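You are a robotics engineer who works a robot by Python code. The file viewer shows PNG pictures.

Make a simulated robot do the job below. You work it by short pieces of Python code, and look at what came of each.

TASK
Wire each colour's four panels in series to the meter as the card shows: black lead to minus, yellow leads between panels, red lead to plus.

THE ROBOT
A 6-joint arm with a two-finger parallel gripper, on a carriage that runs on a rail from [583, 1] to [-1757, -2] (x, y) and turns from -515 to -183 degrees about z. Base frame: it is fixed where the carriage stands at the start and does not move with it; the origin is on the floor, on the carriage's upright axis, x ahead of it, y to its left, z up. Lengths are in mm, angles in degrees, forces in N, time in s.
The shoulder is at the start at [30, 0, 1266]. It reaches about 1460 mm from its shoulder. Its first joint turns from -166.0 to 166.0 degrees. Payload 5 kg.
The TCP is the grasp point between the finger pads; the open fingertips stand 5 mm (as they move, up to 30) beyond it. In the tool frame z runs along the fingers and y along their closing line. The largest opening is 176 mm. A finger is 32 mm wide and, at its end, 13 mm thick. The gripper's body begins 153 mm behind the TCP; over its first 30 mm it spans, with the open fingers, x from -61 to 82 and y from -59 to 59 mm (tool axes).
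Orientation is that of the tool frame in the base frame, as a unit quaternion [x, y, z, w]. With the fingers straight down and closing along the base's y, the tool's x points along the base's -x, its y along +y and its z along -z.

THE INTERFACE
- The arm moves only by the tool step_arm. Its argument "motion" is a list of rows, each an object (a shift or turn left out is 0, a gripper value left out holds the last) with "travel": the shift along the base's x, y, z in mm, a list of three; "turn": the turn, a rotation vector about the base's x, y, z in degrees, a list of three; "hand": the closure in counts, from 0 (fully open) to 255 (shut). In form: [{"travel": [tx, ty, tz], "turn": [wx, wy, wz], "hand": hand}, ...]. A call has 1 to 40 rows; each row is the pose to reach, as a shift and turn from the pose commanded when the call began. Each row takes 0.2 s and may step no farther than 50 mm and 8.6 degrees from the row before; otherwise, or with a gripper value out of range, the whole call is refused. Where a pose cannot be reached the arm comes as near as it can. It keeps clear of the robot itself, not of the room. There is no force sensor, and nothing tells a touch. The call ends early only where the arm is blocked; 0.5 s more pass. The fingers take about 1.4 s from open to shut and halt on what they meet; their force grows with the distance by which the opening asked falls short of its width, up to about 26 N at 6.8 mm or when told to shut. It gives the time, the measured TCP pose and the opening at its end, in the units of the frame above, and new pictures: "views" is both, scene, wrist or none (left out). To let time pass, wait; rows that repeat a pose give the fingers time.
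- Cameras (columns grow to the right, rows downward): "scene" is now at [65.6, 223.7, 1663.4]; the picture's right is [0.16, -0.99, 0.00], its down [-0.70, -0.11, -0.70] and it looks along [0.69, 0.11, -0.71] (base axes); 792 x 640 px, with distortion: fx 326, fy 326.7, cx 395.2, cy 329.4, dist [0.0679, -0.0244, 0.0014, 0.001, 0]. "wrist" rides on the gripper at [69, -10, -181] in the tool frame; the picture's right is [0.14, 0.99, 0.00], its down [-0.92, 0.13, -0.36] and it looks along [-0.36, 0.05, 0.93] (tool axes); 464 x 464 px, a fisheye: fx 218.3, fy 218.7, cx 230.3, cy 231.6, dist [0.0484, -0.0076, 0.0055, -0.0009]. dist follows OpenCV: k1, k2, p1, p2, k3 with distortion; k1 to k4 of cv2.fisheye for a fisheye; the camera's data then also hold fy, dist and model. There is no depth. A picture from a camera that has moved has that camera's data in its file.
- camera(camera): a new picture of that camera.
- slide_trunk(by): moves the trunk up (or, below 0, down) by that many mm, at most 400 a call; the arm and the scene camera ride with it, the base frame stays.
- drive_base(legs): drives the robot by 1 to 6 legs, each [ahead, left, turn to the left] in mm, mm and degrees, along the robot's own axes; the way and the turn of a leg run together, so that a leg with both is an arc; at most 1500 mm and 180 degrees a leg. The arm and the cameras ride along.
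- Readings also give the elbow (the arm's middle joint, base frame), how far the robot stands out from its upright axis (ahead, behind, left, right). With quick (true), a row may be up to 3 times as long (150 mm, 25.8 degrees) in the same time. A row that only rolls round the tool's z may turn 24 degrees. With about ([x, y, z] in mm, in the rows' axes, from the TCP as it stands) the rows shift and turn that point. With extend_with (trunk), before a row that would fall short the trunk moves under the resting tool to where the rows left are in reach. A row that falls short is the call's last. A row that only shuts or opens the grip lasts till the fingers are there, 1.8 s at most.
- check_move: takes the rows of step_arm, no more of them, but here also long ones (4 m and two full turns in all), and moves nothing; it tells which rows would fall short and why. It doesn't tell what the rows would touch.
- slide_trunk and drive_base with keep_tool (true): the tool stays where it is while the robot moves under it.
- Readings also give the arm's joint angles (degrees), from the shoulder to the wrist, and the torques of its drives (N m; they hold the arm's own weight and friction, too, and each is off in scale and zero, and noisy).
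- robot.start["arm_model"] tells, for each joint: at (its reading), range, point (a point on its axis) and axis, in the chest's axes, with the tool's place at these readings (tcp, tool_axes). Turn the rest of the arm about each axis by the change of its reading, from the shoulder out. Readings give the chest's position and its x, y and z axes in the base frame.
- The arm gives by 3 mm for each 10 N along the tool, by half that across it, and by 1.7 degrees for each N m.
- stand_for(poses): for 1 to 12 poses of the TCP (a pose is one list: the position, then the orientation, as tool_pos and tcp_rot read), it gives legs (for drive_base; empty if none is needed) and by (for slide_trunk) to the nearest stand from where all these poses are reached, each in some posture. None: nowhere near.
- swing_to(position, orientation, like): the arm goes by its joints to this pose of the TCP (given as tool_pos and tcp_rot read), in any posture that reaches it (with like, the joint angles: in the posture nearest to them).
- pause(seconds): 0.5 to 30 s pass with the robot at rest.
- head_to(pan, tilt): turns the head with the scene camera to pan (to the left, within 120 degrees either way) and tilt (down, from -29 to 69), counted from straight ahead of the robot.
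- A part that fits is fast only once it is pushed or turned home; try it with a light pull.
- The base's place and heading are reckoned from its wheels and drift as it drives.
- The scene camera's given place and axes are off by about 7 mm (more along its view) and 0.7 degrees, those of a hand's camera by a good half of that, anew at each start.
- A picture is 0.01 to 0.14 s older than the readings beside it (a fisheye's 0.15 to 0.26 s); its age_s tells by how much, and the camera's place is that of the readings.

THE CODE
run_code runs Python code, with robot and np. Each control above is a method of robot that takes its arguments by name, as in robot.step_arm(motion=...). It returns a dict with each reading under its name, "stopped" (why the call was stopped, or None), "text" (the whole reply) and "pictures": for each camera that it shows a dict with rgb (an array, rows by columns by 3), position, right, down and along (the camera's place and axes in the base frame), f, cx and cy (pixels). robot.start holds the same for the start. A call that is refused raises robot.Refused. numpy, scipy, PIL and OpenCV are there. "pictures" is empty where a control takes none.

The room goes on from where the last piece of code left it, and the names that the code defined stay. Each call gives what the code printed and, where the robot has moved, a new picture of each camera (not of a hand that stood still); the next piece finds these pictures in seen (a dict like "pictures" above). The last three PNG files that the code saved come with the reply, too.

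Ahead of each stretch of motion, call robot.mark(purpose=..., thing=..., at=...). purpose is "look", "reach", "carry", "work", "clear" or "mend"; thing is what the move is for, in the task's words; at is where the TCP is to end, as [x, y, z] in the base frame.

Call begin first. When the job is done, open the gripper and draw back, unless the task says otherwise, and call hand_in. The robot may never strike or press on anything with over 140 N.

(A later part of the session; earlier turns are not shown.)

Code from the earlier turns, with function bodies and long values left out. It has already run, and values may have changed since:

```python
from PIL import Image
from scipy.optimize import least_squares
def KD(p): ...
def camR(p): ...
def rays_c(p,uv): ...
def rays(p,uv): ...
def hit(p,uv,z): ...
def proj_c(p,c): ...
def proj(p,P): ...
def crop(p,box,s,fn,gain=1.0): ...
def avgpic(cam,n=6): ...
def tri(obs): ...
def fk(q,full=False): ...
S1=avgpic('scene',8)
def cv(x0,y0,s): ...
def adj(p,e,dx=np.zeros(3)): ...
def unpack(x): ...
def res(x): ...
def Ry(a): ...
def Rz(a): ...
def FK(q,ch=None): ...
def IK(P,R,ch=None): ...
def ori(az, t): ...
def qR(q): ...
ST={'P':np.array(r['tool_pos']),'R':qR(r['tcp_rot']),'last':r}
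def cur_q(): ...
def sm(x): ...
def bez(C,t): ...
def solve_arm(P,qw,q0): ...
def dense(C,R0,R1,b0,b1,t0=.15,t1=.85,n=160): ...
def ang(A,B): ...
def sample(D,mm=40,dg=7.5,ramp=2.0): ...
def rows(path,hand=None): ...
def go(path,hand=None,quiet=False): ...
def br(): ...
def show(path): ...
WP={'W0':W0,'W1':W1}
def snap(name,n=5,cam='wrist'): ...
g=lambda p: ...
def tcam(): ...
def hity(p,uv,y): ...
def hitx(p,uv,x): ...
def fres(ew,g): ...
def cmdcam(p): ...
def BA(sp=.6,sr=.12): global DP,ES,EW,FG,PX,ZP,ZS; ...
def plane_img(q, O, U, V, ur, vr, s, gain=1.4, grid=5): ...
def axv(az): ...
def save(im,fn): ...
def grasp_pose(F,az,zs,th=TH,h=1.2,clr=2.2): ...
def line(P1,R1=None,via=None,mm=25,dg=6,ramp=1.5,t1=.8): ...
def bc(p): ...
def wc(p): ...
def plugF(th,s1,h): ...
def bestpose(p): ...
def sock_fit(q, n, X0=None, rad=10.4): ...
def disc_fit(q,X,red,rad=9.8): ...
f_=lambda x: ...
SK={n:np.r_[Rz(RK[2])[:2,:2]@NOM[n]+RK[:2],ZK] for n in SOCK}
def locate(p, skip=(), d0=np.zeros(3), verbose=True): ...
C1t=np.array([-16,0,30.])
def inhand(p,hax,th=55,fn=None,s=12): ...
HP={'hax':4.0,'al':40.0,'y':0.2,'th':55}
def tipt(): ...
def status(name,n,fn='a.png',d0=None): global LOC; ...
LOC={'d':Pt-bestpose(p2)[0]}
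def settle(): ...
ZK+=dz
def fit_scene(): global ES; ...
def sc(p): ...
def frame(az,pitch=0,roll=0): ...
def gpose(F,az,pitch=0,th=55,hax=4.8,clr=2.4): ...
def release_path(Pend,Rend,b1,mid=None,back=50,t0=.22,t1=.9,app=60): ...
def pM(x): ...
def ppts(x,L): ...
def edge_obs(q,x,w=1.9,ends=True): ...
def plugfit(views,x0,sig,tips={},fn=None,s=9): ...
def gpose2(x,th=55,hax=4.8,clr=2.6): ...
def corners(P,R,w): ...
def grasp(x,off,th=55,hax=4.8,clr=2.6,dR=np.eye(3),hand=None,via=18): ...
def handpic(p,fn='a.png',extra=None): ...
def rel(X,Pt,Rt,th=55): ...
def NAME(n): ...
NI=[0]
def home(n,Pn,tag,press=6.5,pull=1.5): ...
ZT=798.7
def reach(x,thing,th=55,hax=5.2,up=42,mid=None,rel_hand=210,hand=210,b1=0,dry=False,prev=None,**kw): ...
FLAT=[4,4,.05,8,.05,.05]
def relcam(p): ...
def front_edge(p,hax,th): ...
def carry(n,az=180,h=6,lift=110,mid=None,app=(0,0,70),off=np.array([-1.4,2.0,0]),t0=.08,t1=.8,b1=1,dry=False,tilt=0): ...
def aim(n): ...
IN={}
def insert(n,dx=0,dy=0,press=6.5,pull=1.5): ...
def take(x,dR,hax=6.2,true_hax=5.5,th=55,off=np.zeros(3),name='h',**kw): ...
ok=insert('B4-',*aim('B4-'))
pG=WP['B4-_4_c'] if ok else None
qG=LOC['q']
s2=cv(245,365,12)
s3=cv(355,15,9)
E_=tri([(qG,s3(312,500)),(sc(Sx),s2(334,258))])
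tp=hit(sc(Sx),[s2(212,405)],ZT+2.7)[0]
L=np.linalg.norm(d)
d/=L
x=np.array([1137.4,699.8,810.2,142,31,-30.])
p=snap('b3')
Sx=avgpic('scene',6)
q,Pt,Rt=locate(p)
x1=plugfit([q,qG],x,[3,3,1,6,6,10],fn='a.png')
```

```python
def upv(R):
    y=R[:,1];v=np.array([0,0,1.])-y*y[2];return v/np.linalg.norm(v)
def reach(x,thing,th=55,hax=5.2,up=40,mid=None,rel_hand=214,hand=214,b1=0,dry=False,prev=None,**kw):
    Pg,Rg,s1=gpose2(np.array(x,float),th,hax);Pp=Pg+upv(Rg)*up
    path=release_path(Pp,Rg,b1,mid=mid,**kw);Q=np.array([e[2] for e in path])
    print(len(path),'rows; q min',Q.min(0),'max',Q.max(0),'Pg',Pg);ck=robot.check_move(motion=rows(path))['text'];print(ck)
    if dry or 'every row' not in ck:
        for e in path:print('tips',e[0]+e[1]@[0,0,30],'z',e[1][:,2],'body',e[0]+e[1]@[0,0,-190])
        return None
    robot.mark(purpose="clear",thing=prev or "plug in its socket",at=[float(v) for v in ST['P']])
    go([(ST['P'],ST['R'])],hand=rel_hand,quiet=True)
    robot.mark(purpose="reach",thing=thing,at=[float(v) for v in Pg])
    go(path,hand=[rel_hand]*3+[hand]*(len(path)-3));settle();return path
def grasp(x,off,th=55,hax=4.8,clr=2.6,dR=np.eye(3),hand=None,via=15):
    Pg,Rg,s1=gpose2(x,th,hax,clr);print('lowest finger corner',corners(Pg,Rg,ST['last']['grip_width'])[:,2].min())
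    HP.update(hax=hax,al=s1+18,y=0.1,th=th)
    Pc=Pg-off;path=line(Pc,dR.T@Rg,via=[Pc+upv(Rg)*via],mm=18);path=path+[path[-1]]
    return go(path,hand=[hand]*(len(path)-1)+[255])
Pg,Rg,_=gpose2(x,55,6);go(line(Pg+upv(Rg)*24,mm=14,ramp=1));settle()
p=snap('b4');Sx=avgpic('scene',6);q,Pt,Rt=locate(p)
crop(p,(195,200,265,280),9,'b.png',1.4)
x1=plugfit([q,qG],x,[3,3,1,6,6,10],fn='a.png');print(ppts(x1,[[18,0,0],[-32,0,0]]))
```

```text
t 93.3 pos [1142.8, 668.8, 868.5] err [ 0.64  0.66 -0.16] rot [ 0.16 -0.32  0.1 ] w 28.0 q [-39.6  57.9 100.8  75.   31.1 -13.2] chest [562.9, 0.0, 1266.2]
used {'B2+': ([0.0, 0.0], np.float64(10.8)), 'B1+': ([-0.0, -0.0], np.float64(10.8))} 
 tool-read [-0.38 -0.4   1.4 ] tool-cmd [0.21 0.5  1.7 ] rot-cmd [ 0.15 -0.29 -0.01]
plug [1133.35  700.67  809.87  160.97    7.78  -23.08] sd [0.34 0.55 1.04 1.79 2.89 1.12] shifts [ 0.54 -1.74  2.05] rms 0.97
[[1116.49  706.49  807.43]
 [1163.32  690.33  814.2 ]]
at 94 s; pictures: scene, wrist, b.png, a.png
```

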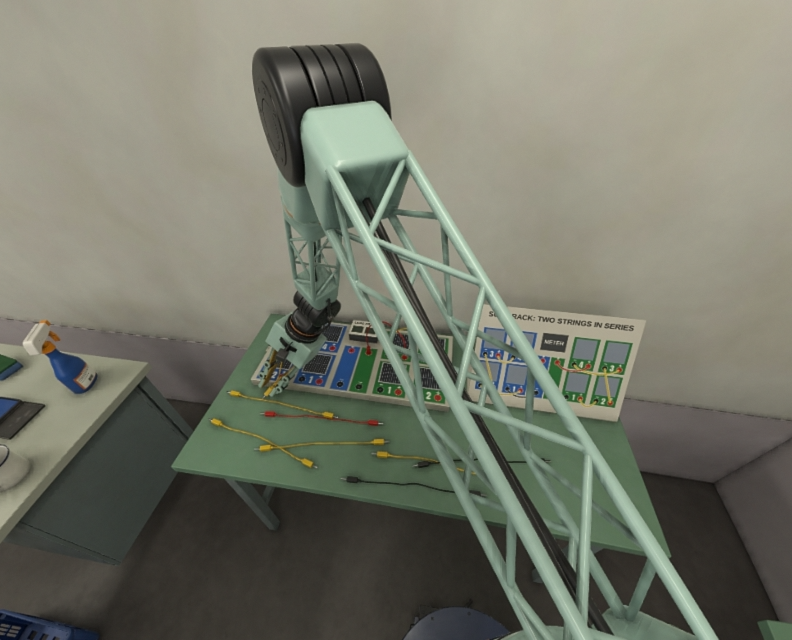

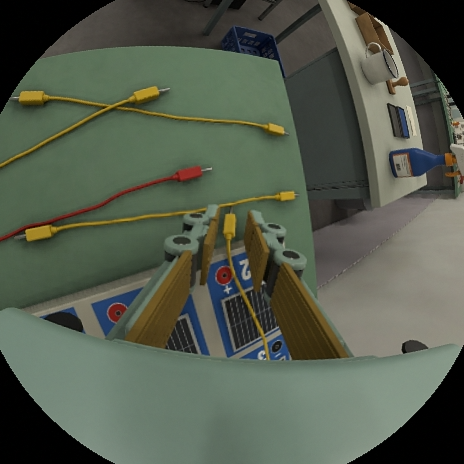

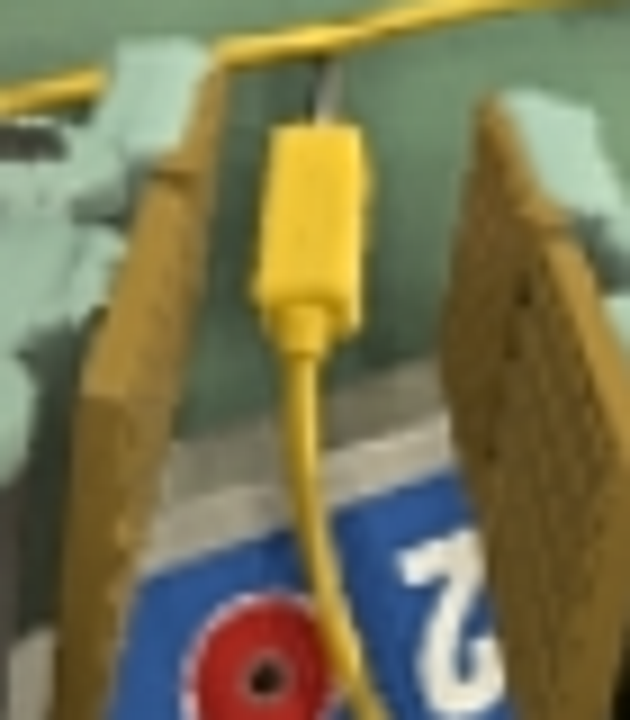

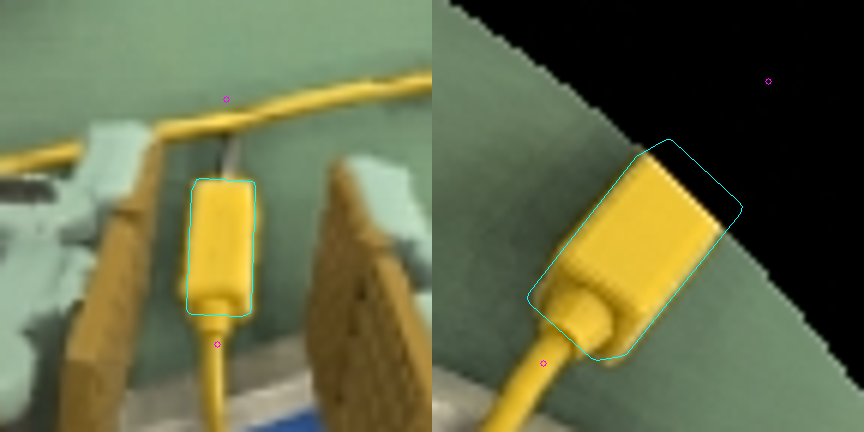

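```python
LP={'tip':[17.3,0,0],'rel':[-31,0,0],'ft':[-.3,0,5.7],'rt':[-25.7,0,5.7]}
def ptfit(obs,x0,roll,tipz=None):
    nv=len(obs)
    def rs(y):
        x=np.r_[y[:5],roll];o=[y[5:8]/.05,y[8:]/.8,(y[:5]-x0[:5])/10]
        for k,(q,d) in enumerate(obs):
            qq=dict(q);qq['position']=q['position']+y[5+3*k:8+3*k]
            for n,uv in d.items():o.append((proj(qq,ppts(x,[LP[n]]))[0]-uv)/(.35 if q['model']=='fisheye' else .4))
        if tipz is not None:o.append([(ppts(x,[[16.2,0,0]])[0,2]-tipz)/.6])
        return np.concatenate(o)
    s=least_squares(rs,np.r_[x0[:5],np.zeros(3*nv)]);x=np.r_[s.x[:5],roll]
    print('ptfit',x,'sd',np.sqrt(np.diag(np.linalg.inv(s.jac.T@s.jac)))[:5],'res',s.fun[5+3*nv:]);return x
s4=cv(195,200,9);ZTP=799.3
q,Pt,Rt=locate(p,d0=np.array([0,0,.5]),verbose=False)
ob=[(q,{'tip':s4(327,55),'rel':s4(300,352),'ft':s4(316,124)}),(qG,{'rel':s3(312,500),'rt':s3(362,420)}),(sc(Sx),{'tip':s2(212,405),'rel':s2(334,258)})]
xg=ptfit(ob,x,-36,tipz=ZTP+1.8);ptfit(ob,x,-36)
for ro in(-36,-30):
    Pg,Rg,_=gpose2(np.r_[xg[:5],ro],55,6.3);print(ro,corners(Pg,Rg,28)[[0,3,4,7]],[Pg+Rg@[-19,s_*39.5,-15] for s_ in(-1,1)],Pg+Rg@[-16,14,-10])
```

```text
ptfit [1136.19  700.35  809.34  143.97   30.7   -36.  ] sd [0.26 0.45 0.63 0.92 1.01] res [-0.77 -0.77  0.32  0.03  0.1   1.38 -2.22 -0.72  2.38  0.6  -0.64  0.96 -0.17 -0.34 -0.05]
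ptfit [1136.24  700.5   809.04  144.     30.68  -36.  ] sd [0.38 1.06 2.   0.94 1.03] res [-0.78 -0.74  0.34 -0.03  0.1   1.41 -2.21 -0.74  2.35  0.62 -0.66  1.   -0.19 -0.29]
-36 [[1148.75  668.78  802.01]
 [1161.34  713.64  829.31]
 [1118.17  671.97  810.88]
 [1130.76  716.83  838.17]] [array([1156.79,  633.46,  831.64]), array([1175.21,  699.09,  871.57])] [1165.5   680.94  855.43]
-30 [[1146.69  667.69  803.74]
 [1163.04  713.62  826.96]
 [1116.84  673.19  813.89]
 [1133.2   719.12  837.11]] [array([1154.51,  634.18,  835.46]), array([1178.44,  701.37,  869.42])] [1166.94  682.68  855.18]
at 94 s; pictures: none, as the robot has not moved
```

```python
xg[5]=-33
p=take(xg,Rt@ST['R'].T,hax=6.4,true_hax=5.9,off=Pt-ST['P'],name='h6',via=8)
q2,Pt,Rt=locate(p,d0=np.array([0,0,.5]));print(rel(ppts(xg,[[18,0,0]])[0],Pt,Rt),rel(xg[:3],Pt,Rt));handpic(p,'c.png')
if 11.3<p['w']<12.9:
    p=carry('B3+',mid=[[1220,680,965]],app=(-20,0,55),lift=upv(ST['R'])*100,off=np.array([-1.1,1.6,0.]));Sx=avgpic('scene',4);crop(Sx,(220,300,340,410),6,'b.png',1.3);aim('B3+')
```

```text
lowest finger corner 802.7837767266676
t 95.5 pos [1146.9, 676.0, 843.5] err [ 1.58 -0.96  0.07] rot [-0.22  0.15  0.06] w 12.1 q [-39.3  60.6  98.5  75.9  32.6 -17.8] chest [562.9, 0.0, 1266.2]
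edges [22.16 21.72] {'hax': 5.9, 'al': 40.343062448501406, 'y': -0.3, 'th': 55} tq [  0.77 -70.53  -9.36   0.56   1.28   0.54]
used {'B2+': ([0.1, 0.1], np.float64(11.0)), 'B1+': ([-0.0, -0.0], np.float64(10.8))} 
 tool-read [-1.1   0.21  1.61] tool-cmd [0.36 0.53 1.65] rot-cmd [-0.16  0.16 -0.1 ]
[38.91  6.32  0.2 ] [20.91  6.4   0.19]
13 rows; q min [-52.75  50.03  91.34  75.83 -27.77 -56.62] max [-38.9   59.79 106.11 102.07  32.63 -18.42]
every row is in reach
t 99.1 pos [1312.8, 668.4, 890.0] err [ 0.9   0.54 -1.24] rot [0.04 0.09 0.25] w 12.1 q [-51.7  59.9  91.2 100.7 -27.  -56.2] chest [562.9, 0.1, 1266.2]
preB3+ tip-socket [-0.98  0.62  5.16] tool-cmd [-2.17  1.86 -0.88] read-cmd [ 0.9   0.54 -1.24] rot [ 0.24 -0.09  0.29] w 12.1 tq [  0.2  -72.46 -12.16  -0.71  -1.09   0.38]
socket seen off by [-0.02 -0.07  0.  ] 10.7 0.23
at 100 s; pictures: scene, wrist, c.png, a.png, b.png
```

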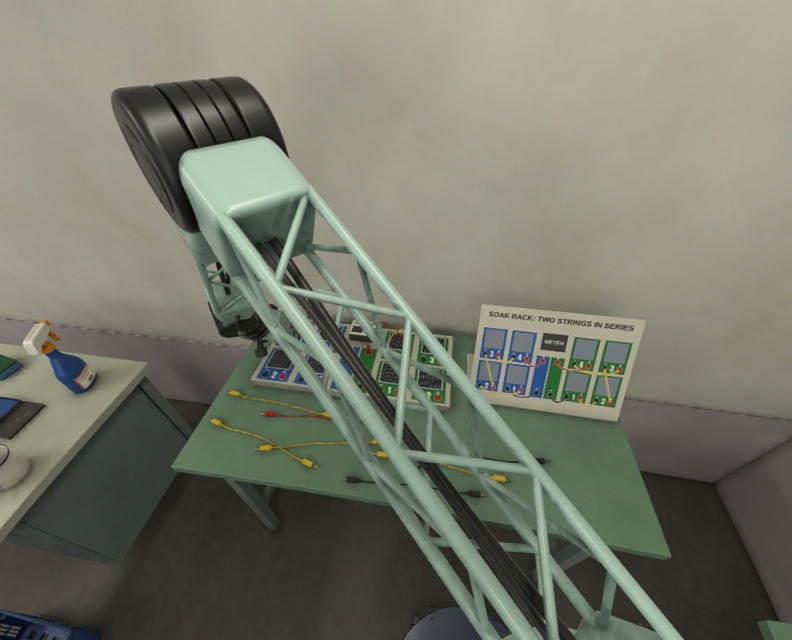

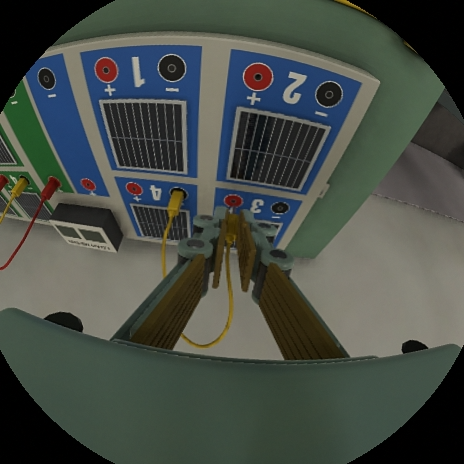

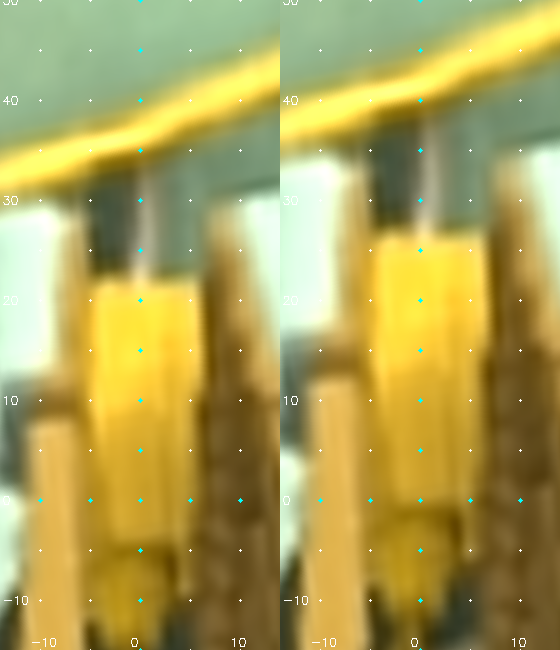

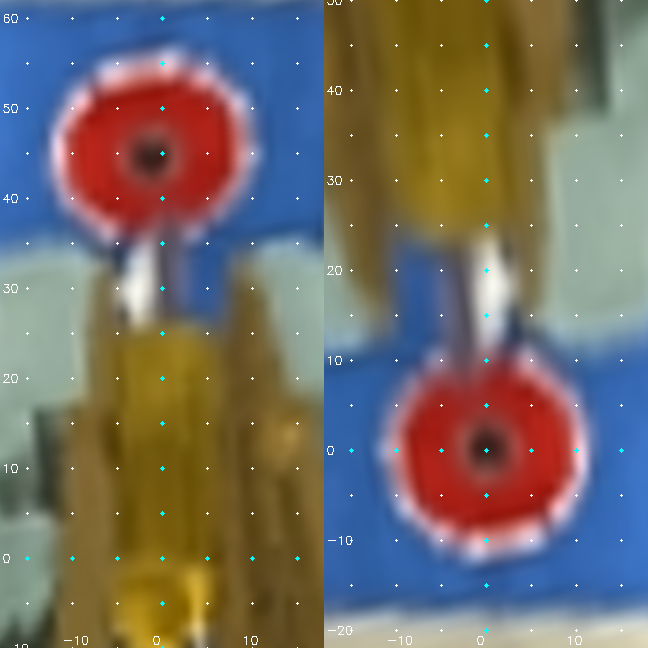

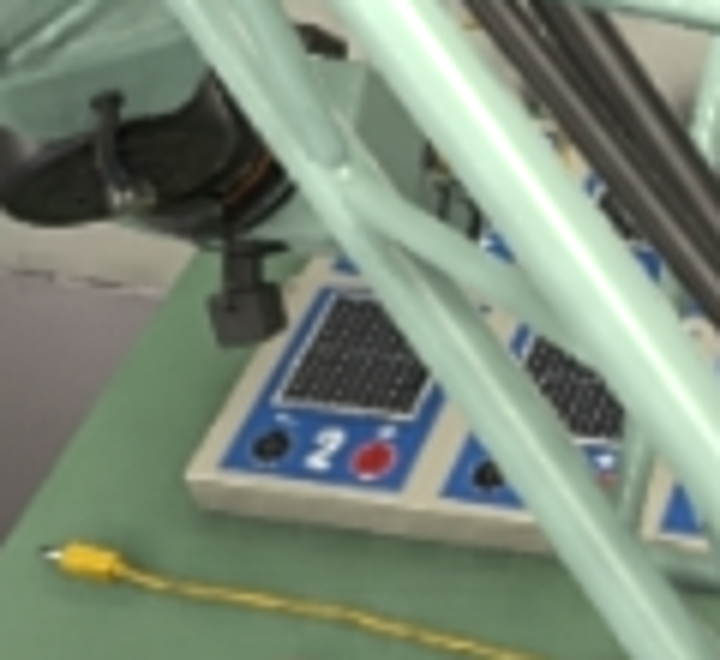

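```python
HP.update(y=0.5,al=40.1)
ok=insert('B3+',*aim('B3+'))
```

```text
socket seen off by [-0.02 -0.07  0.  ] 10.7 0.23
B3+_5_a tip-socket [ 0.16 -0.31 -3.53] tool-cmd [-1.96  1.65  0.1 ] read-cmd [ 0.23  0.03 -0.14] rot [ 0.22 -0.06  0.26] w 12.1 tq [  0.82 -73.5  -12.1   -0.76  -1.08   0.46]
B3+_5_b tip-socket [  0.47   0.14 -17.86] tool-cmd [-2.1   2.38  4.98] read-cmd [-0.27  1.13  4.16] rot [-0.02 -0.52  0.18] w 12.1 tq [  2.34 -63.87  -8.84  -0.27   0.08   0.42]
B3+_5_c tip-socket [  0.06  -0.07 -17.43] tool-cmd [-1.49  2.39 -1.68] read-cmd [-0.07  0.83 -2.97] rot [-0.17  0.54 -0.02] w 12.1 tq [  0.97 -80.89 -20.16   4.35  -1.92  -3.24]
HOLDS 17.8630833831794 17.4292139568862
at 104 s; pictures: scene, wrist, a.png
```

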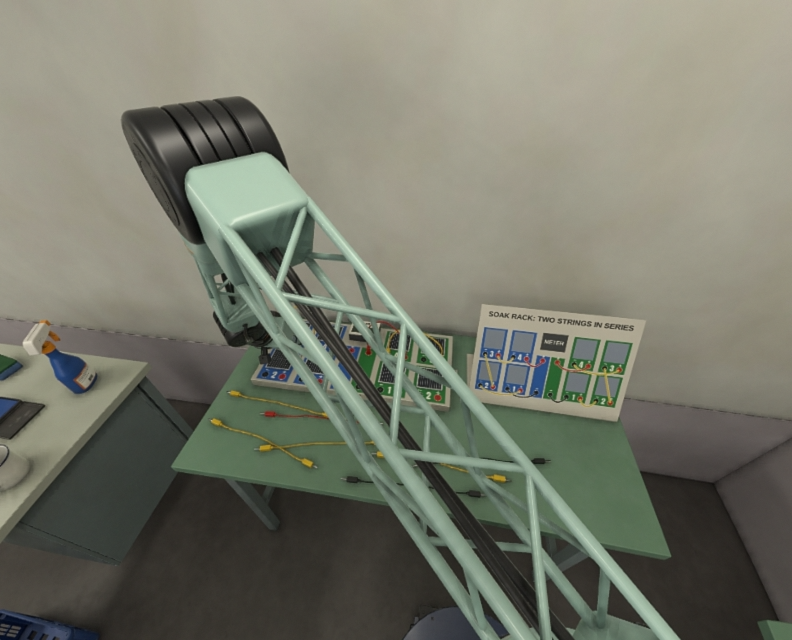

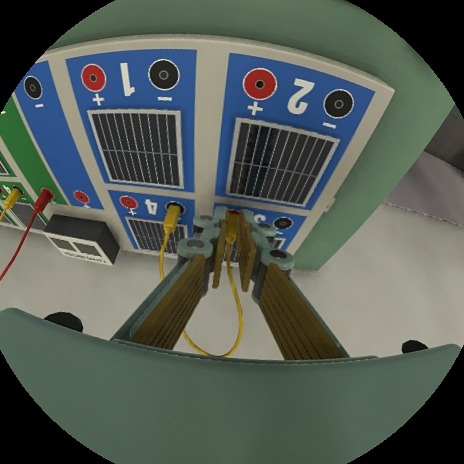

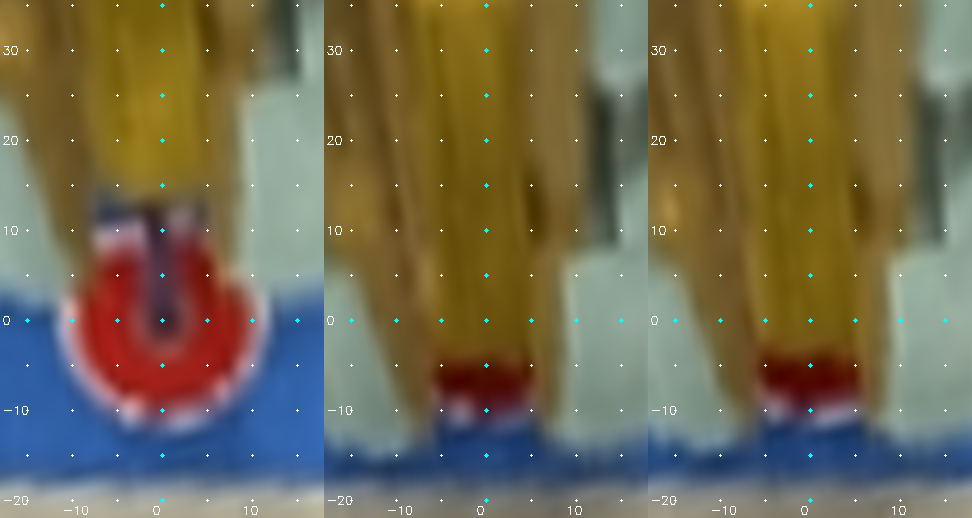

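```python
robot.mark(purpose="work",thing="yellow plug into blue panel 3 plus",at=[float(v) for v in ST['P']-[0,0,2]])
go([(ST['P']-[0,0,3],ST['R']),(ST['P']-[0,0,5.5],ST['R'])],quiet=True);settle();p=status('r6','B3+')
print(np.array(ST['last']['joint torques']))
```

```text
r6 tip-socket [  0.6    0.5  -17.81] tool-cmd [-2.51  2.14  2.74] read-cmd [-0.07  1.33  2.33] rot [ 0.41 -1.08  0.59] w 12.1 tq [  1.3  -63.02  -2.6   -2.65  -0.68   2.66]
[  1.3  -63.02   5.48  -2.6   -2.65  -0.68   2.66]
at 105 s; pictures: scene, wrist, a.png
```

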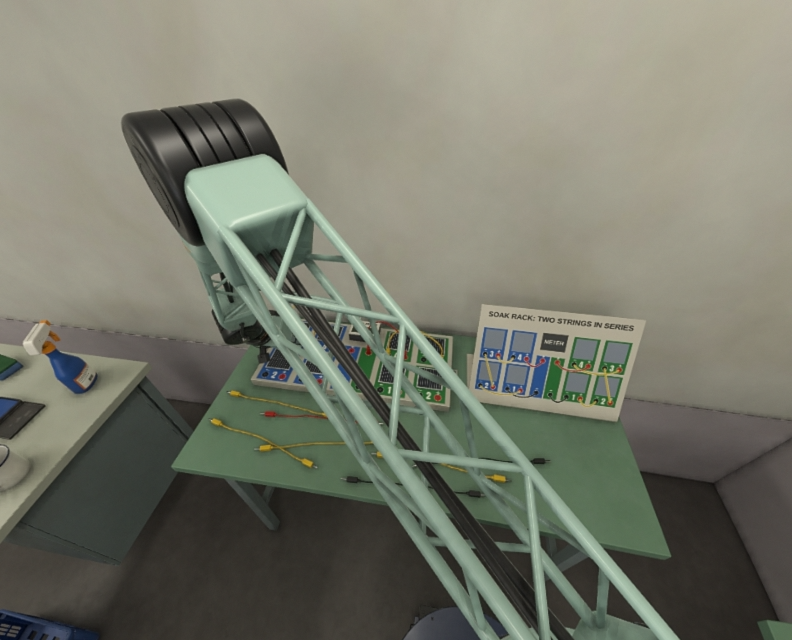

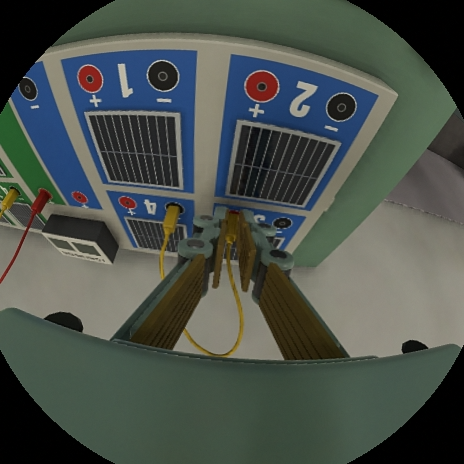

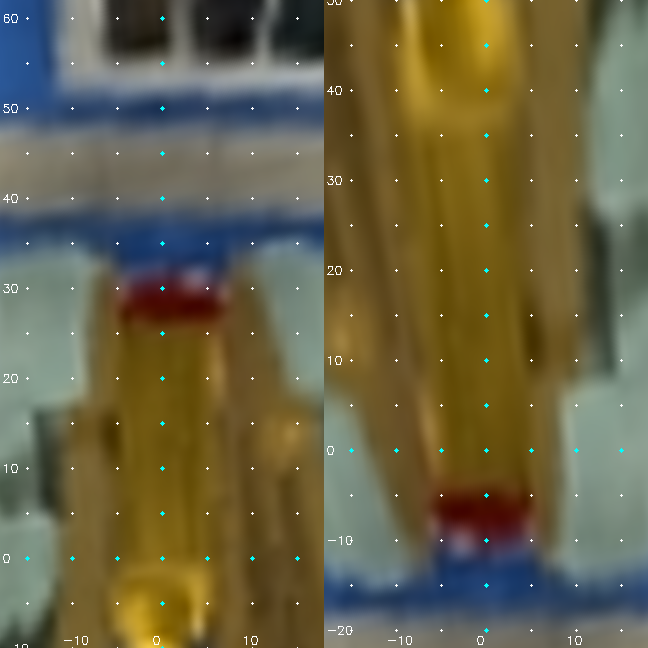

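```python
qb=locate(WP['h6'],d0=np.array([0,0,.5]),verbose=False)[0]
x=plugfit([sc(S1)],[1079,677,ZT+6,92,0,0],FLAT)
reach(x,"red lead, first plug",prev="yellow plug in blue panel 3 plus",mid=[[1140,640,950]],up=42,app=45)
p=snap('c3');q,dR=relcam(p);xr=plugfit([q],x,FLAT,fn='a.png');q2,Pt,Rt=locate(p)
```

```text
plug [1076.45  674.15  804.7    95.43    0.     -0.  ] sd [0.56 0.46 0.05 2.23 0.05 0.05] shifts [] rms 0.25
20 rows; q min [-53.09  49.92  91.63  97.97 -27.49 -52.68] max [-35.51  61.72 119.62 120.78  55.55  -0.15] Pg [1079.89  637.96  829.81]
every row is in reach
t 110.6 pos [1080.6, 636.9, 873.3] err [ 0.71 -1.06  1.49] rot [ 0.17 -0.22 -0.07] w 28.1 q [-35.5  61.7 119.3 120.8  55.7  -1.4] chest [561.3, -0.2, 1265.4]
plug [1075.66  675.15  804.7    93.43   -0.     -0.  ] sd [0.14 0.23 0.05 0.51 0.05 0.05] shifts [] rms 0.3
used {'B3-': ([-0.0, 0.0], np.float64(10.9)), 'B3+': ([0.1, 0.0], np.float64(10.8)), 'B4-': ([0.0, -0.1], np.float64(11.0)), 'B2-': ([-0.1, 0.0], np.float64(11.0)), 'B2+': ([-0.0, 0.0], np.float64(10.8)), 'B1-': ([0.0, -0.0], np.float64(10.8))} 
 tool-read [-0.25  0.23  0.02] tool-cmd [ 1.06 -0.36  0.78] rot-cmd [ 0.07 -0.28  0.05]
at 111 s; pictures: scene, wrist, a.png
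```

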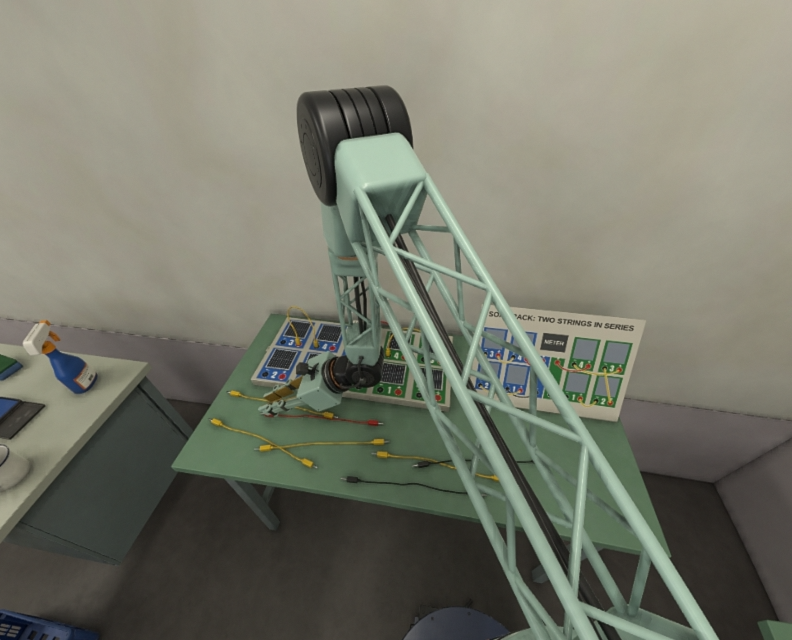

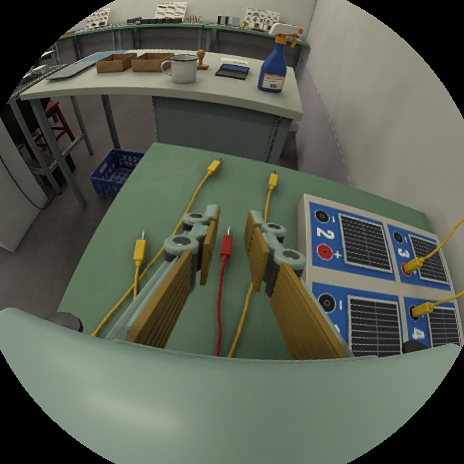

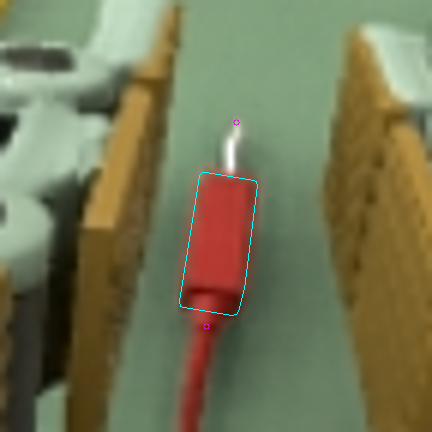

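```python
p=take(xr,dR,hax=6.4,true_hax=5.6,name='h7')
if 11.3<p['w']<12.9:
    q2,Pt,Rt=locate(p);print('C1',Pt+Rt@C1t);handpic(p,'c.png')
    p=carry('BM+',mid=[[1060,600,1020],[1200,490,960]],app=(-25,0,50),lift=np.array([-45,10,110]),off=np.array([-1.2,1.5,0.]),t0=.1);Sx=avgpic('scene',4);crop(Sx,(290,330,410,440),6,'b.png',1.3);aim('BM+')
```

```text
lowest finger corner 798.297518121802
t 113.0 pos [1078.9, 639.0, 828.0] err [ 1.07  0.14 -0.61] rot [ 0.04 -0.08  0.15] w 12.1 q [-36.2  65.6 118.4 124.6  57.1  -3.8] chest [561.5, 0.0, 1265.3]
edges [21.32 20.58] {'hax': 5.6, 'al': 39.34805707931499, 'y': -0.3, 'th': 55} tq [  0.79 -65.25  -0.69  -0.21   2.59   0.4 ]
used {'B3-': ([0.0, 0.1], np.float64(11.0)), 'B3+': ([0.0, -0.1], np.float64(10.7)), 'B4-': ([0.1, -0.0], np.float64(10.9)), 'B2-': ([0.0, -0.0], np.float64(10.9)), 'B2+': ([-0.1, 0.0], np.float64(10.9)), 'B1-': ([0.0, -0.0], np.float64(10.8))} 
 tool-read [ 0.18 -0.42  0.66] tool-cmd [1.34 0.07 1.05] rot-cmd [-0.02 -0.14  0.08]
C1 [1078.18  654.21  799.31]
21 rows; q min [-45.83  43.09 111.4   61.56 -26.25 -22.93] max [-36.53  64.75 122.81 125.24  57.13  -3.31]
every row is in reach
t 118.0 pos [1313.6, 483.5, 889.5] err [ 1.51  2.54 -0.75] rot [-0.14 -0.02  0.07] w 12.1 q [-42.4  54.5 110.9  62.3 -25.9 -23.2] chest [561.5, 0.1, 1265.3]
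preBM+ tip-socket [0.99 1.78 6.07] tool-cmd [-0.44  3.22 -0.03] read-cmd [ 1.31  2.44 -0.85] rot [-0.02 -0.23  0.2 ] w 12.1 tq [  1.02 -65.98  -8.29  -0.49  -1.7    0.39]
socket seen off by [-0.1  -0.27  0.  ] 10.9 0.16
at 119 s; pictures: scene, wrist, c.png, a.png, b.png
```

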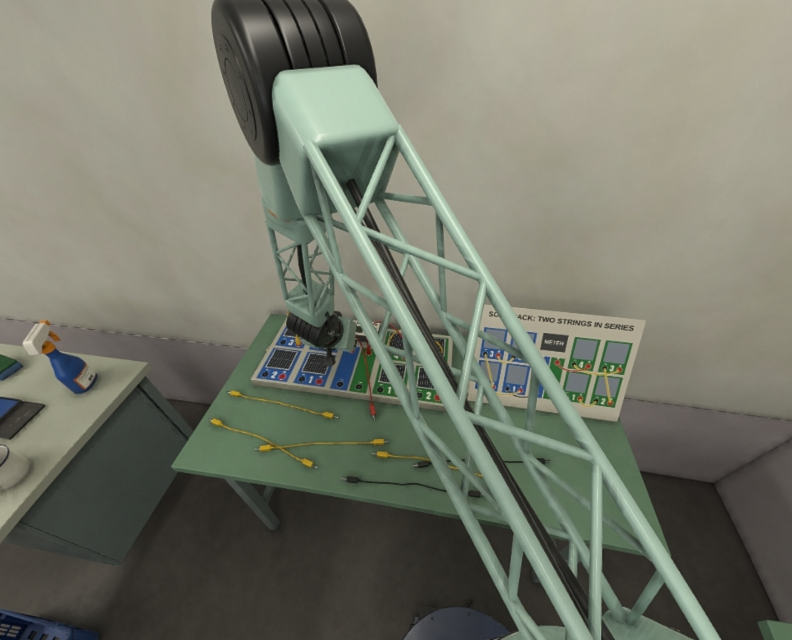

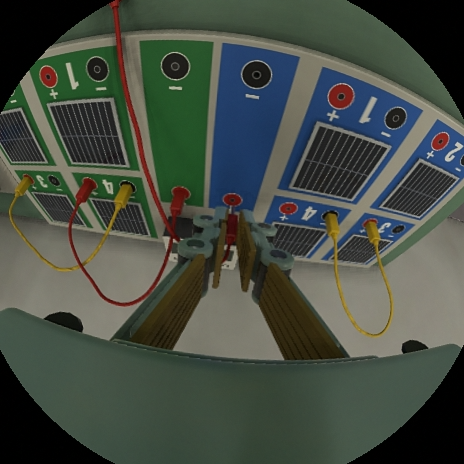

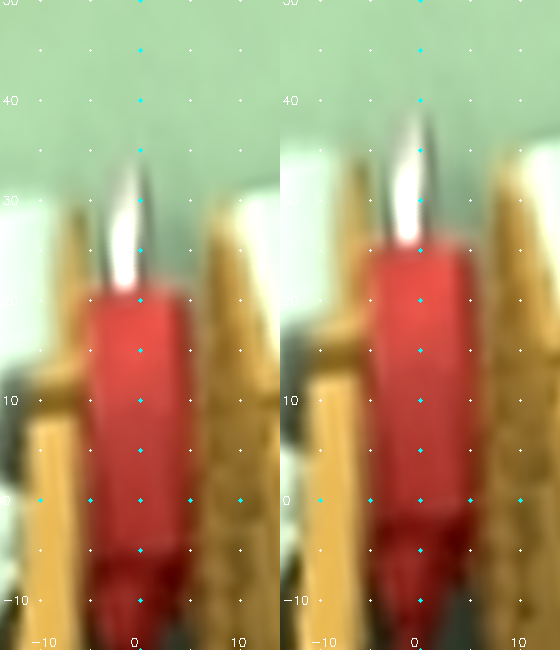

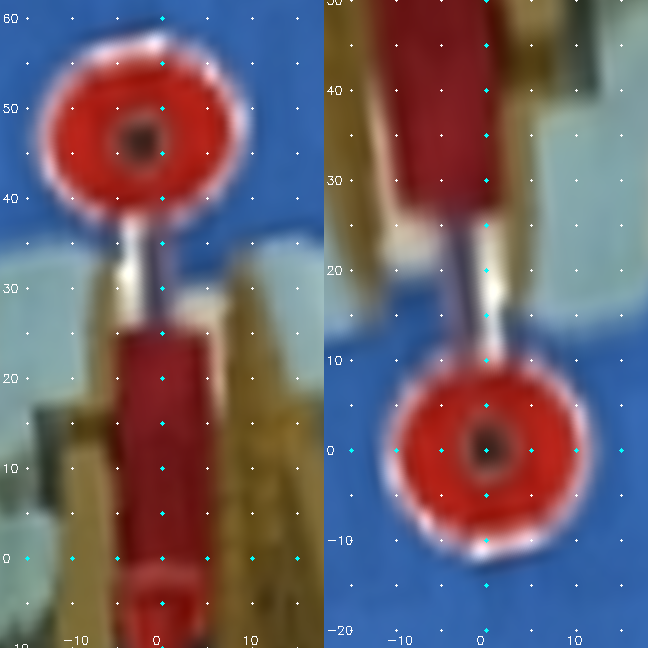

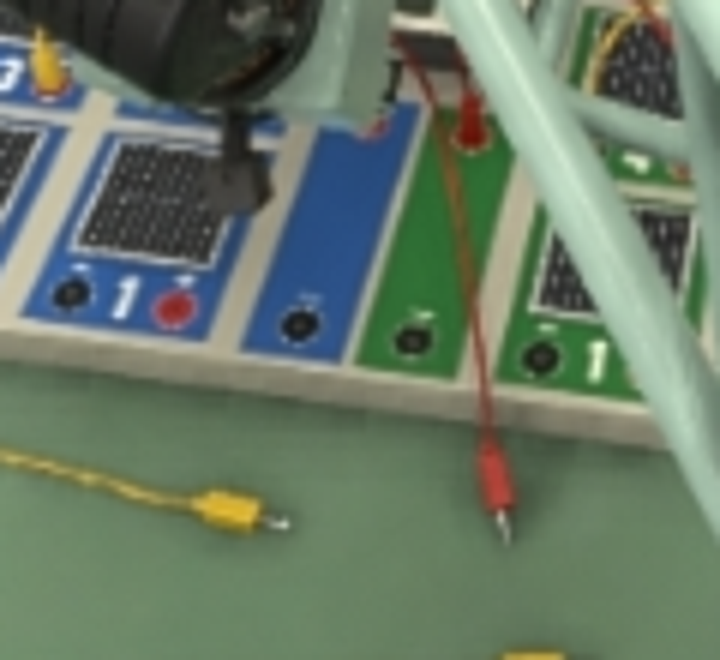

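```python
def home(n,Pn,tag,press=6.0,pull=1.2):
    go(line(Pn-[0,0,17.6+press],mm=7,ramp=.7),quiet=True);settle();status(tag+'b',n,'b.png');d1=ZK-LOC['tip'][2]
    if d1<16.3:print('NOT HOME');return False
    go(line(Pn-[0,0,d1-pull],mm=8,ramp=.4),quiet=True);settle();status(tag+'c',n,'c.png');d2=ZK-LOC['tip'][2];IN['last']=WP[tag+'c']
    print('HOLDS' if d1-d2<.3 else 'CAME UP',round(d1,2),round(d2,2))
    save(np.hstack([np.array(Image.open(f))[230:,324:] for f in('a.png','b.png','c.png')]),'a.png');import os;os.remove('b.png');os.remove('c.png')
    return d1-d2<.3
def insert(n,dx=0,dy=0,press=6.0,pull=1.2):
    NI[0]+=1;tag='%s_%d_'%(n,NI[0]);LOC['tip']=LOC['Pt']+LOC['Rt']@tipt();IN['free']=LOC['off'].copy();d=SK[n]+[dx,dy,0]-LOC['tip']
    robot.mark(purpose="work",thing=NAME(n).replace(' lead to',' plug into'),at=[float(v) for v in ST['P']+d-[0,0,17.4]])
    Pn=ST['P']+d;IN['Pn']=Pn;go([(np.r_[Pn[:2],(ST['P'][2]+Pn[2])/2+.5],ST['R']),(Pn+[0,0,0],ST['R']),(Pn-[0,0,4.5],ST['R'])],quiet=True);settle();status(tag+'a',n)
    if LOC['off'][2]-IN['free'][2]>1.4:print('NOT ENTERED');return False
    return home(n,Pn,tag,press,pull)
HP.update(y=-0.4,al=39.3)
ok=insert('BM+',*aim('BM+'))
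Sx=avgpic('scene',6);crop(Sx,(350,385,400,435),12,'b.png',1.3)
```

```text
socket seen off by [-0.1  -0.27  0.  ] 10.9 0.16
BM+_6_a tip-socket [-0.05 -0.38 -4.58] tool-cmd [-0.61  2.94 -0.21] read-cmd [ 0.11  2.89 -1.03] rot [ 0.09 -0.46  0.33] w 12.1 tq [  0.95 -63.76  -5.51   0.04  -1.09   0.46]
BM+_6_b tip-socket [  0.28  -0.31 -17.44] tool-cmd [-0.77  2.99  5.8 ] read-cmd [1.11 2.19 5.97] rot [ 0.13 -0.99  0.32] w 12.1 tq [  1.88 -53.87  -3.22   0.46   0.55   0.41]
BM+_6_c tip-socket [ -0.03  -0.49 -17.36] tool-cmd [-0.49  2.54 -1.21] read-cmd [ 1.41  1.69 -0.99] rot [ 0.32 -0.37  0.51] w 12.1 tq [  3.36 -65.91  -3.99   0.1   -2.12   0.59]
HOLDS 17.44 17.36
at 123 s; pictures: scene, wrist, a.png, b.png
```

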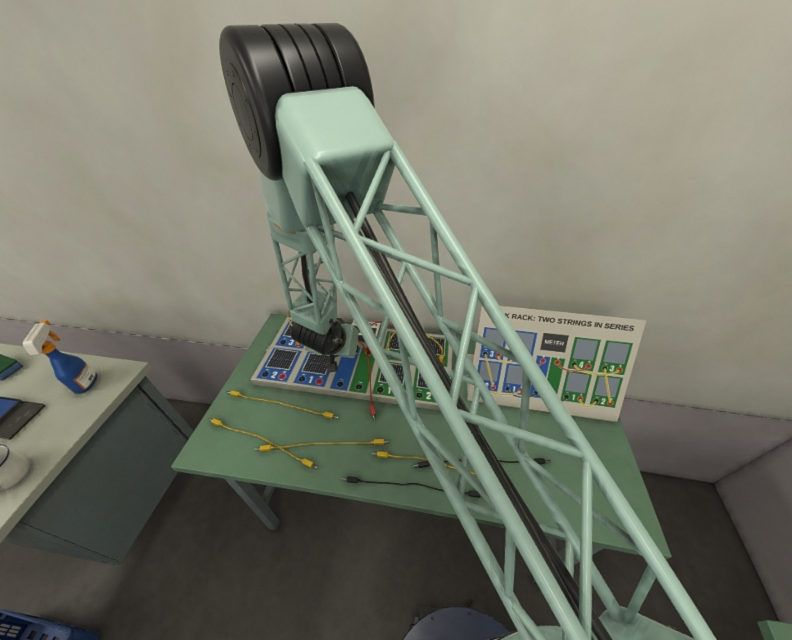

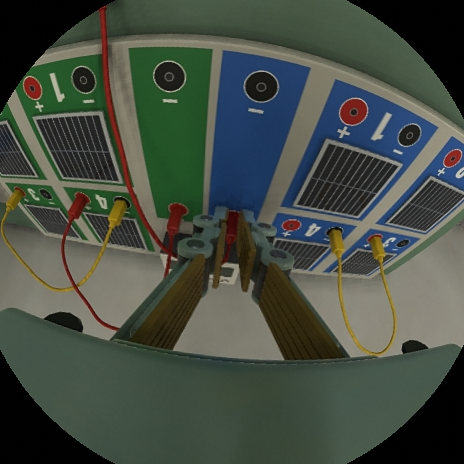

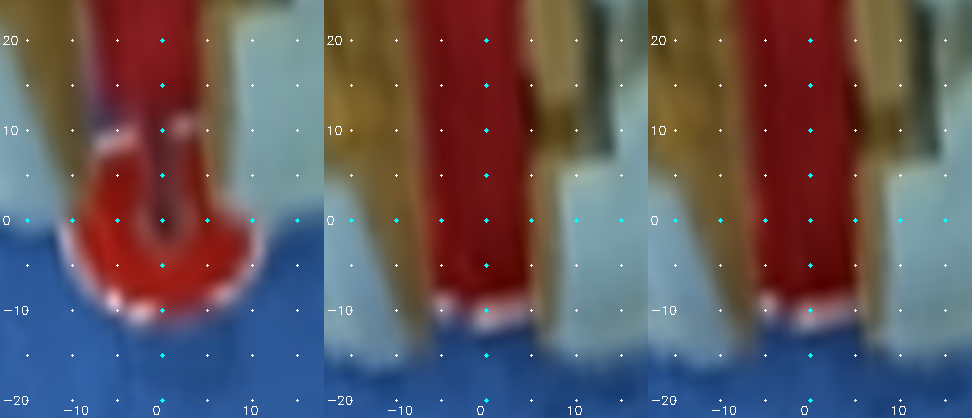

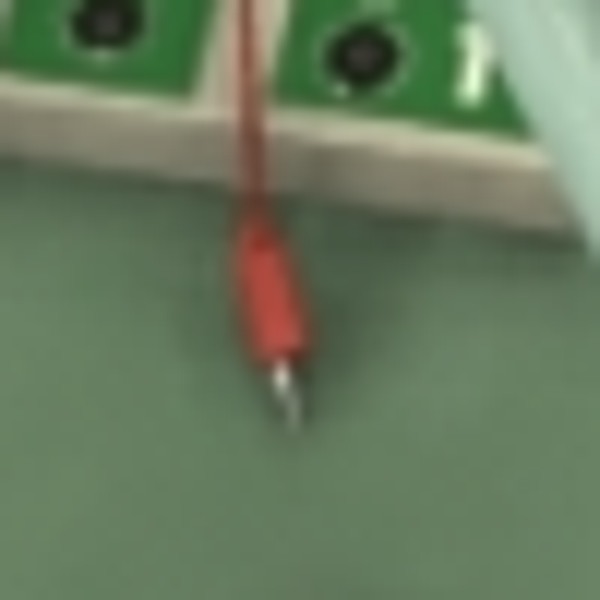

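```python
s2=cv(350,385,12);obS=(sc(Sx),{'tip':s2(297,430),'rel':s2(252,210)})
print(hit(sc(Sx),[s2(297,430)],801.4),hit(sc(Sx),[s2(252,210)],823))
x=ptfit([obS],np.array([1125,365,809,205,27,0.]),0,tipz=ZTP+1.8)
x[4]=np.clip(x[4],22,32)
reach(x,"red lead, second plug",hax=6,prev="red plug in blue meter plus",mid=[[1200,440,950]],app=45,up=32)
p=snap('b5');Sx=avgpic('scene',6);q,Pt,Rt=locate(p)
crop(p,(195,200,265,280),9,'b.png',1.4);crop(Sx,(350,385,400,435),12,'c.png',1.3)
```

```text
[[1106.03  354.39  801.4 ]] [[1151.04  374.43  823.  ]]
ptfit [1122.57  361.81  809.41  204.39   30.73    0.  ] sd [1.73 0.97 2.37 2.37 9.49] res [-0.52 -2.1   0.49  2.19  0.05]
14 rows; q min [-43.45  45.7  100.12   4.38 -27.03 -19.38] max [-30.75  55.61 117.75  60.05  48.93   4.46] Pg [1139.71  369.58  848.89]
every row is in reach
t 126.9 pos [1139.6, 371.0, 880.1] err [-0.11  1.42 -0.79] rot [ 0.02  0.08 -0.05] w 28.1 q [-32.5  55.8 100.    4.5  48.4   4.3] chest [562.9, 0.0, 1267.0]
used {'GM-': ([-0.0, 0.0], np.float64(10.9)), 'G3-': ([-0.0, 0.1], np.float64(10.8)), 'G3+': ([0.0, -0.1], np.float64(11.0)), 'G1+': ([0.0, -0.0], np.float64(10.8)), 'G2-': ([-0.0, 0.0], np.float64(10.9)), 'G2+': ([0.0, -0.0], np.float64(10.8))} 
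 tool-read [0.58 0.77 1.47] tool-cmd [0.04 1.96 0.67] rot-cmd [ 0.06 -0.01 -0.01]
at 127 s; pictures: scene, wrist, b.png, c.png
```

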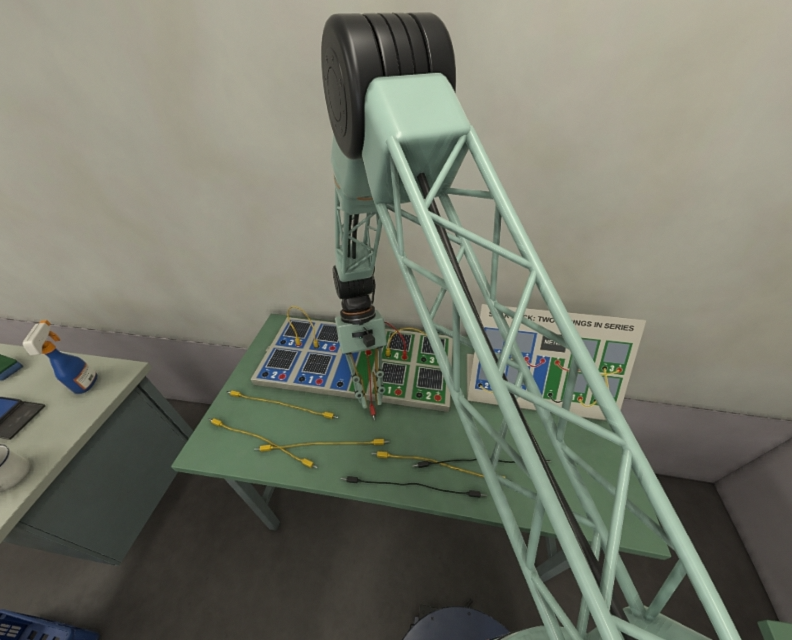

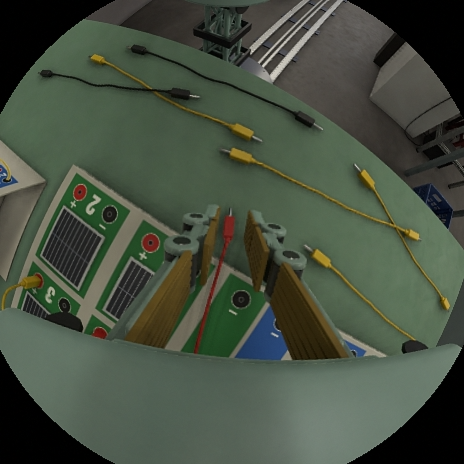

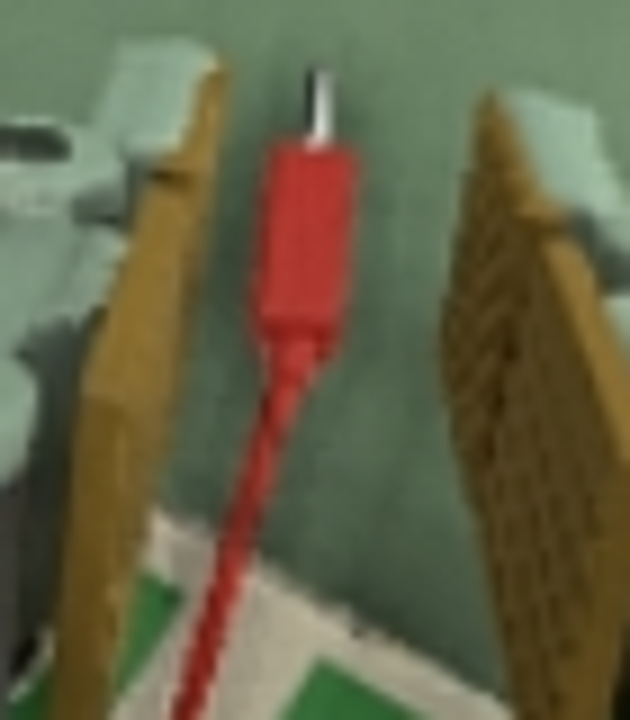

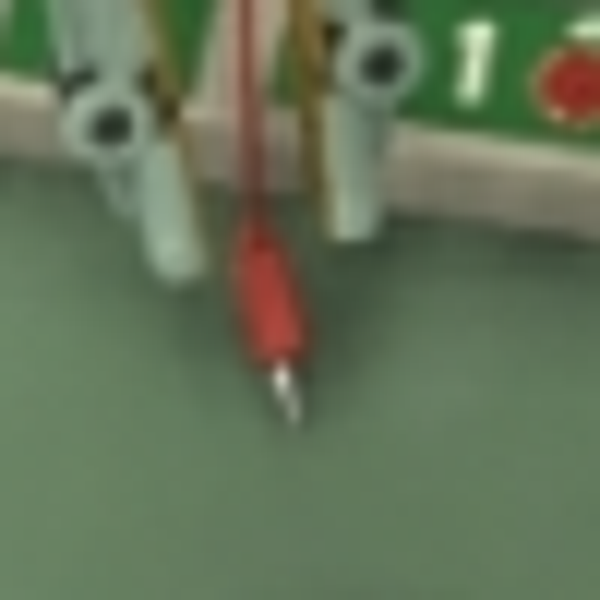

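```python
ob=[(q,{'tip':s4(319,66),'rel':s4(289,378),'ft':s4(314,145),'rt':s4(297,322)}),(sc(Sx),{'tip':s2(297,426),'rel':s2(252,218)})]
xg=ptfit(ob,x,0,tipz=ZTP+1.8);ptfit(ob[:1],x,0,tipz=ZTP+1.8);plugfit([q,sc(Sx)],xg,[3,3,.6,6,6,3],tips={0:s4(319,66),1:s2(297,426)},fn='a.png')
Pg,Rg,_=gpose2(xg,55,6.3);print(corners(Pg,Rg,28)[[0,3,4,7]],[Pg+Rg@[-19,s_*39.5,-15] for s_ in(-1,1)])
```

```text
ptfit [1121.82  361.14  807.99  205.37   23.81    0.  ] sd [0.28 0.24 0.67 0.66 1.27] res [ 0.17 -0.09  0.14 -0.85 -0.28  1.97 -0.07 -0.66  0.08 -0.69  0.16  1.7   0.58]
ptfit [1121.67  361.07  807.55  205.48   23.05    0.  ] sd [0.3  0.25 0.75 0.69 1.4 ] res [ 0.15 -0.56  0.2  -0.81 -0.31  1.88 -0.05 -0.47  0.18]
plug [1121.31  361.05  807.87  205.49   26.46   -1.25] sd [0.17 0.13 0.58 0.43 1.32 0.85] shifts [-0.04 -0.25 -0.01] rms 0.37
[[1153.01  346.05  810.68]
 [1129.87  394.84  810.68]
 [1128.28  334.32  827.26]
 [1105.14  383.11  827.26]] [array([1181.74,  345.84,  847.63]), array([1147.89,  417.22,  847.63])]
at 127 s; pictures: a.png
```

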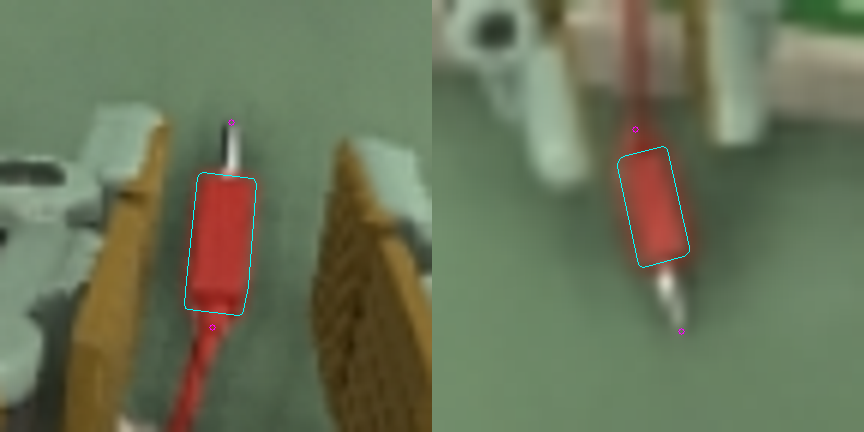

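```python
xg=np.array([1121.6,361.1,808.1,205.4,25,-1])
p=take(xg,Rt@ST['R'].T,hax=6.4,true_hax=5.9,off=Pt-ST['P'],name='h8',via=10)
q2,Pt,Rt=locate(p,d0=np.array([0,0,.5]),verbose=False);print(rel(ppts(xg,[[18,0,0]])[0],Pt,Rt),rel(xg[:3],Pt,Rt));handpic(p,'c.png')
if 11.3<p['w']<12.9:
    p=carry('B4+',mid=[[1190,530,965]],app=(-35,0,50),lift=110,off=np.array([-1.1,1.6,0.]));aim('B4+')
```

```text
lowest finger corner 810.7283884533854
t 129.3 pos [1143.0, 369.8, 844.8] err [0.63 1.24 0.33] rot [ 0.08  0.   -0.1 ] w 12.2 q [-32.   61.1  94.2   4.7  54.7   2. ] chest [562.8, -0.2, 1267.0]
edges [22.49 21.99] {'hax': 5.9, 'al': 40.636137247085394, 'y': -0.3, 'th': 55} tq [  0.28 -69.55  -8.51  -0.16   1.61   0.45]
[39.33  6.54  0.88] [21.33  6.55  0.85]
15 rows; q min [-47.25  45.21  94.75   4.65 -25.67 -33.95] max [-30.58  60.17 115.68  76.18  56.17   2.35]
every row is in reach
t 133.3 pos [1312.5, 548.9, 892.3] err [0.35 1.04 0.77] rot [ 0.04 -0.02  0.25] w 12.0 q [-46.1  55.8 104.6  76.1 -25.1 -34.6] chest [562.6, -0.2, 1267.1]
preB4+ tip-socket [0.67 0.4  6.8 ] tool-cmd [-0.59  1.84  0.73] read-cmd [0.55 0.74 0.37] rot [ 0.08 -0.17  0.18] w 12.0 tq [  0.75 -68.42 -10.27  -0.72  -1.63   0.31]
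socket seen off by [-0.21 -0.34  0.  ] 10.8 0.18
at 134 s; pictures: scene, wrist, c.png, a.png
```

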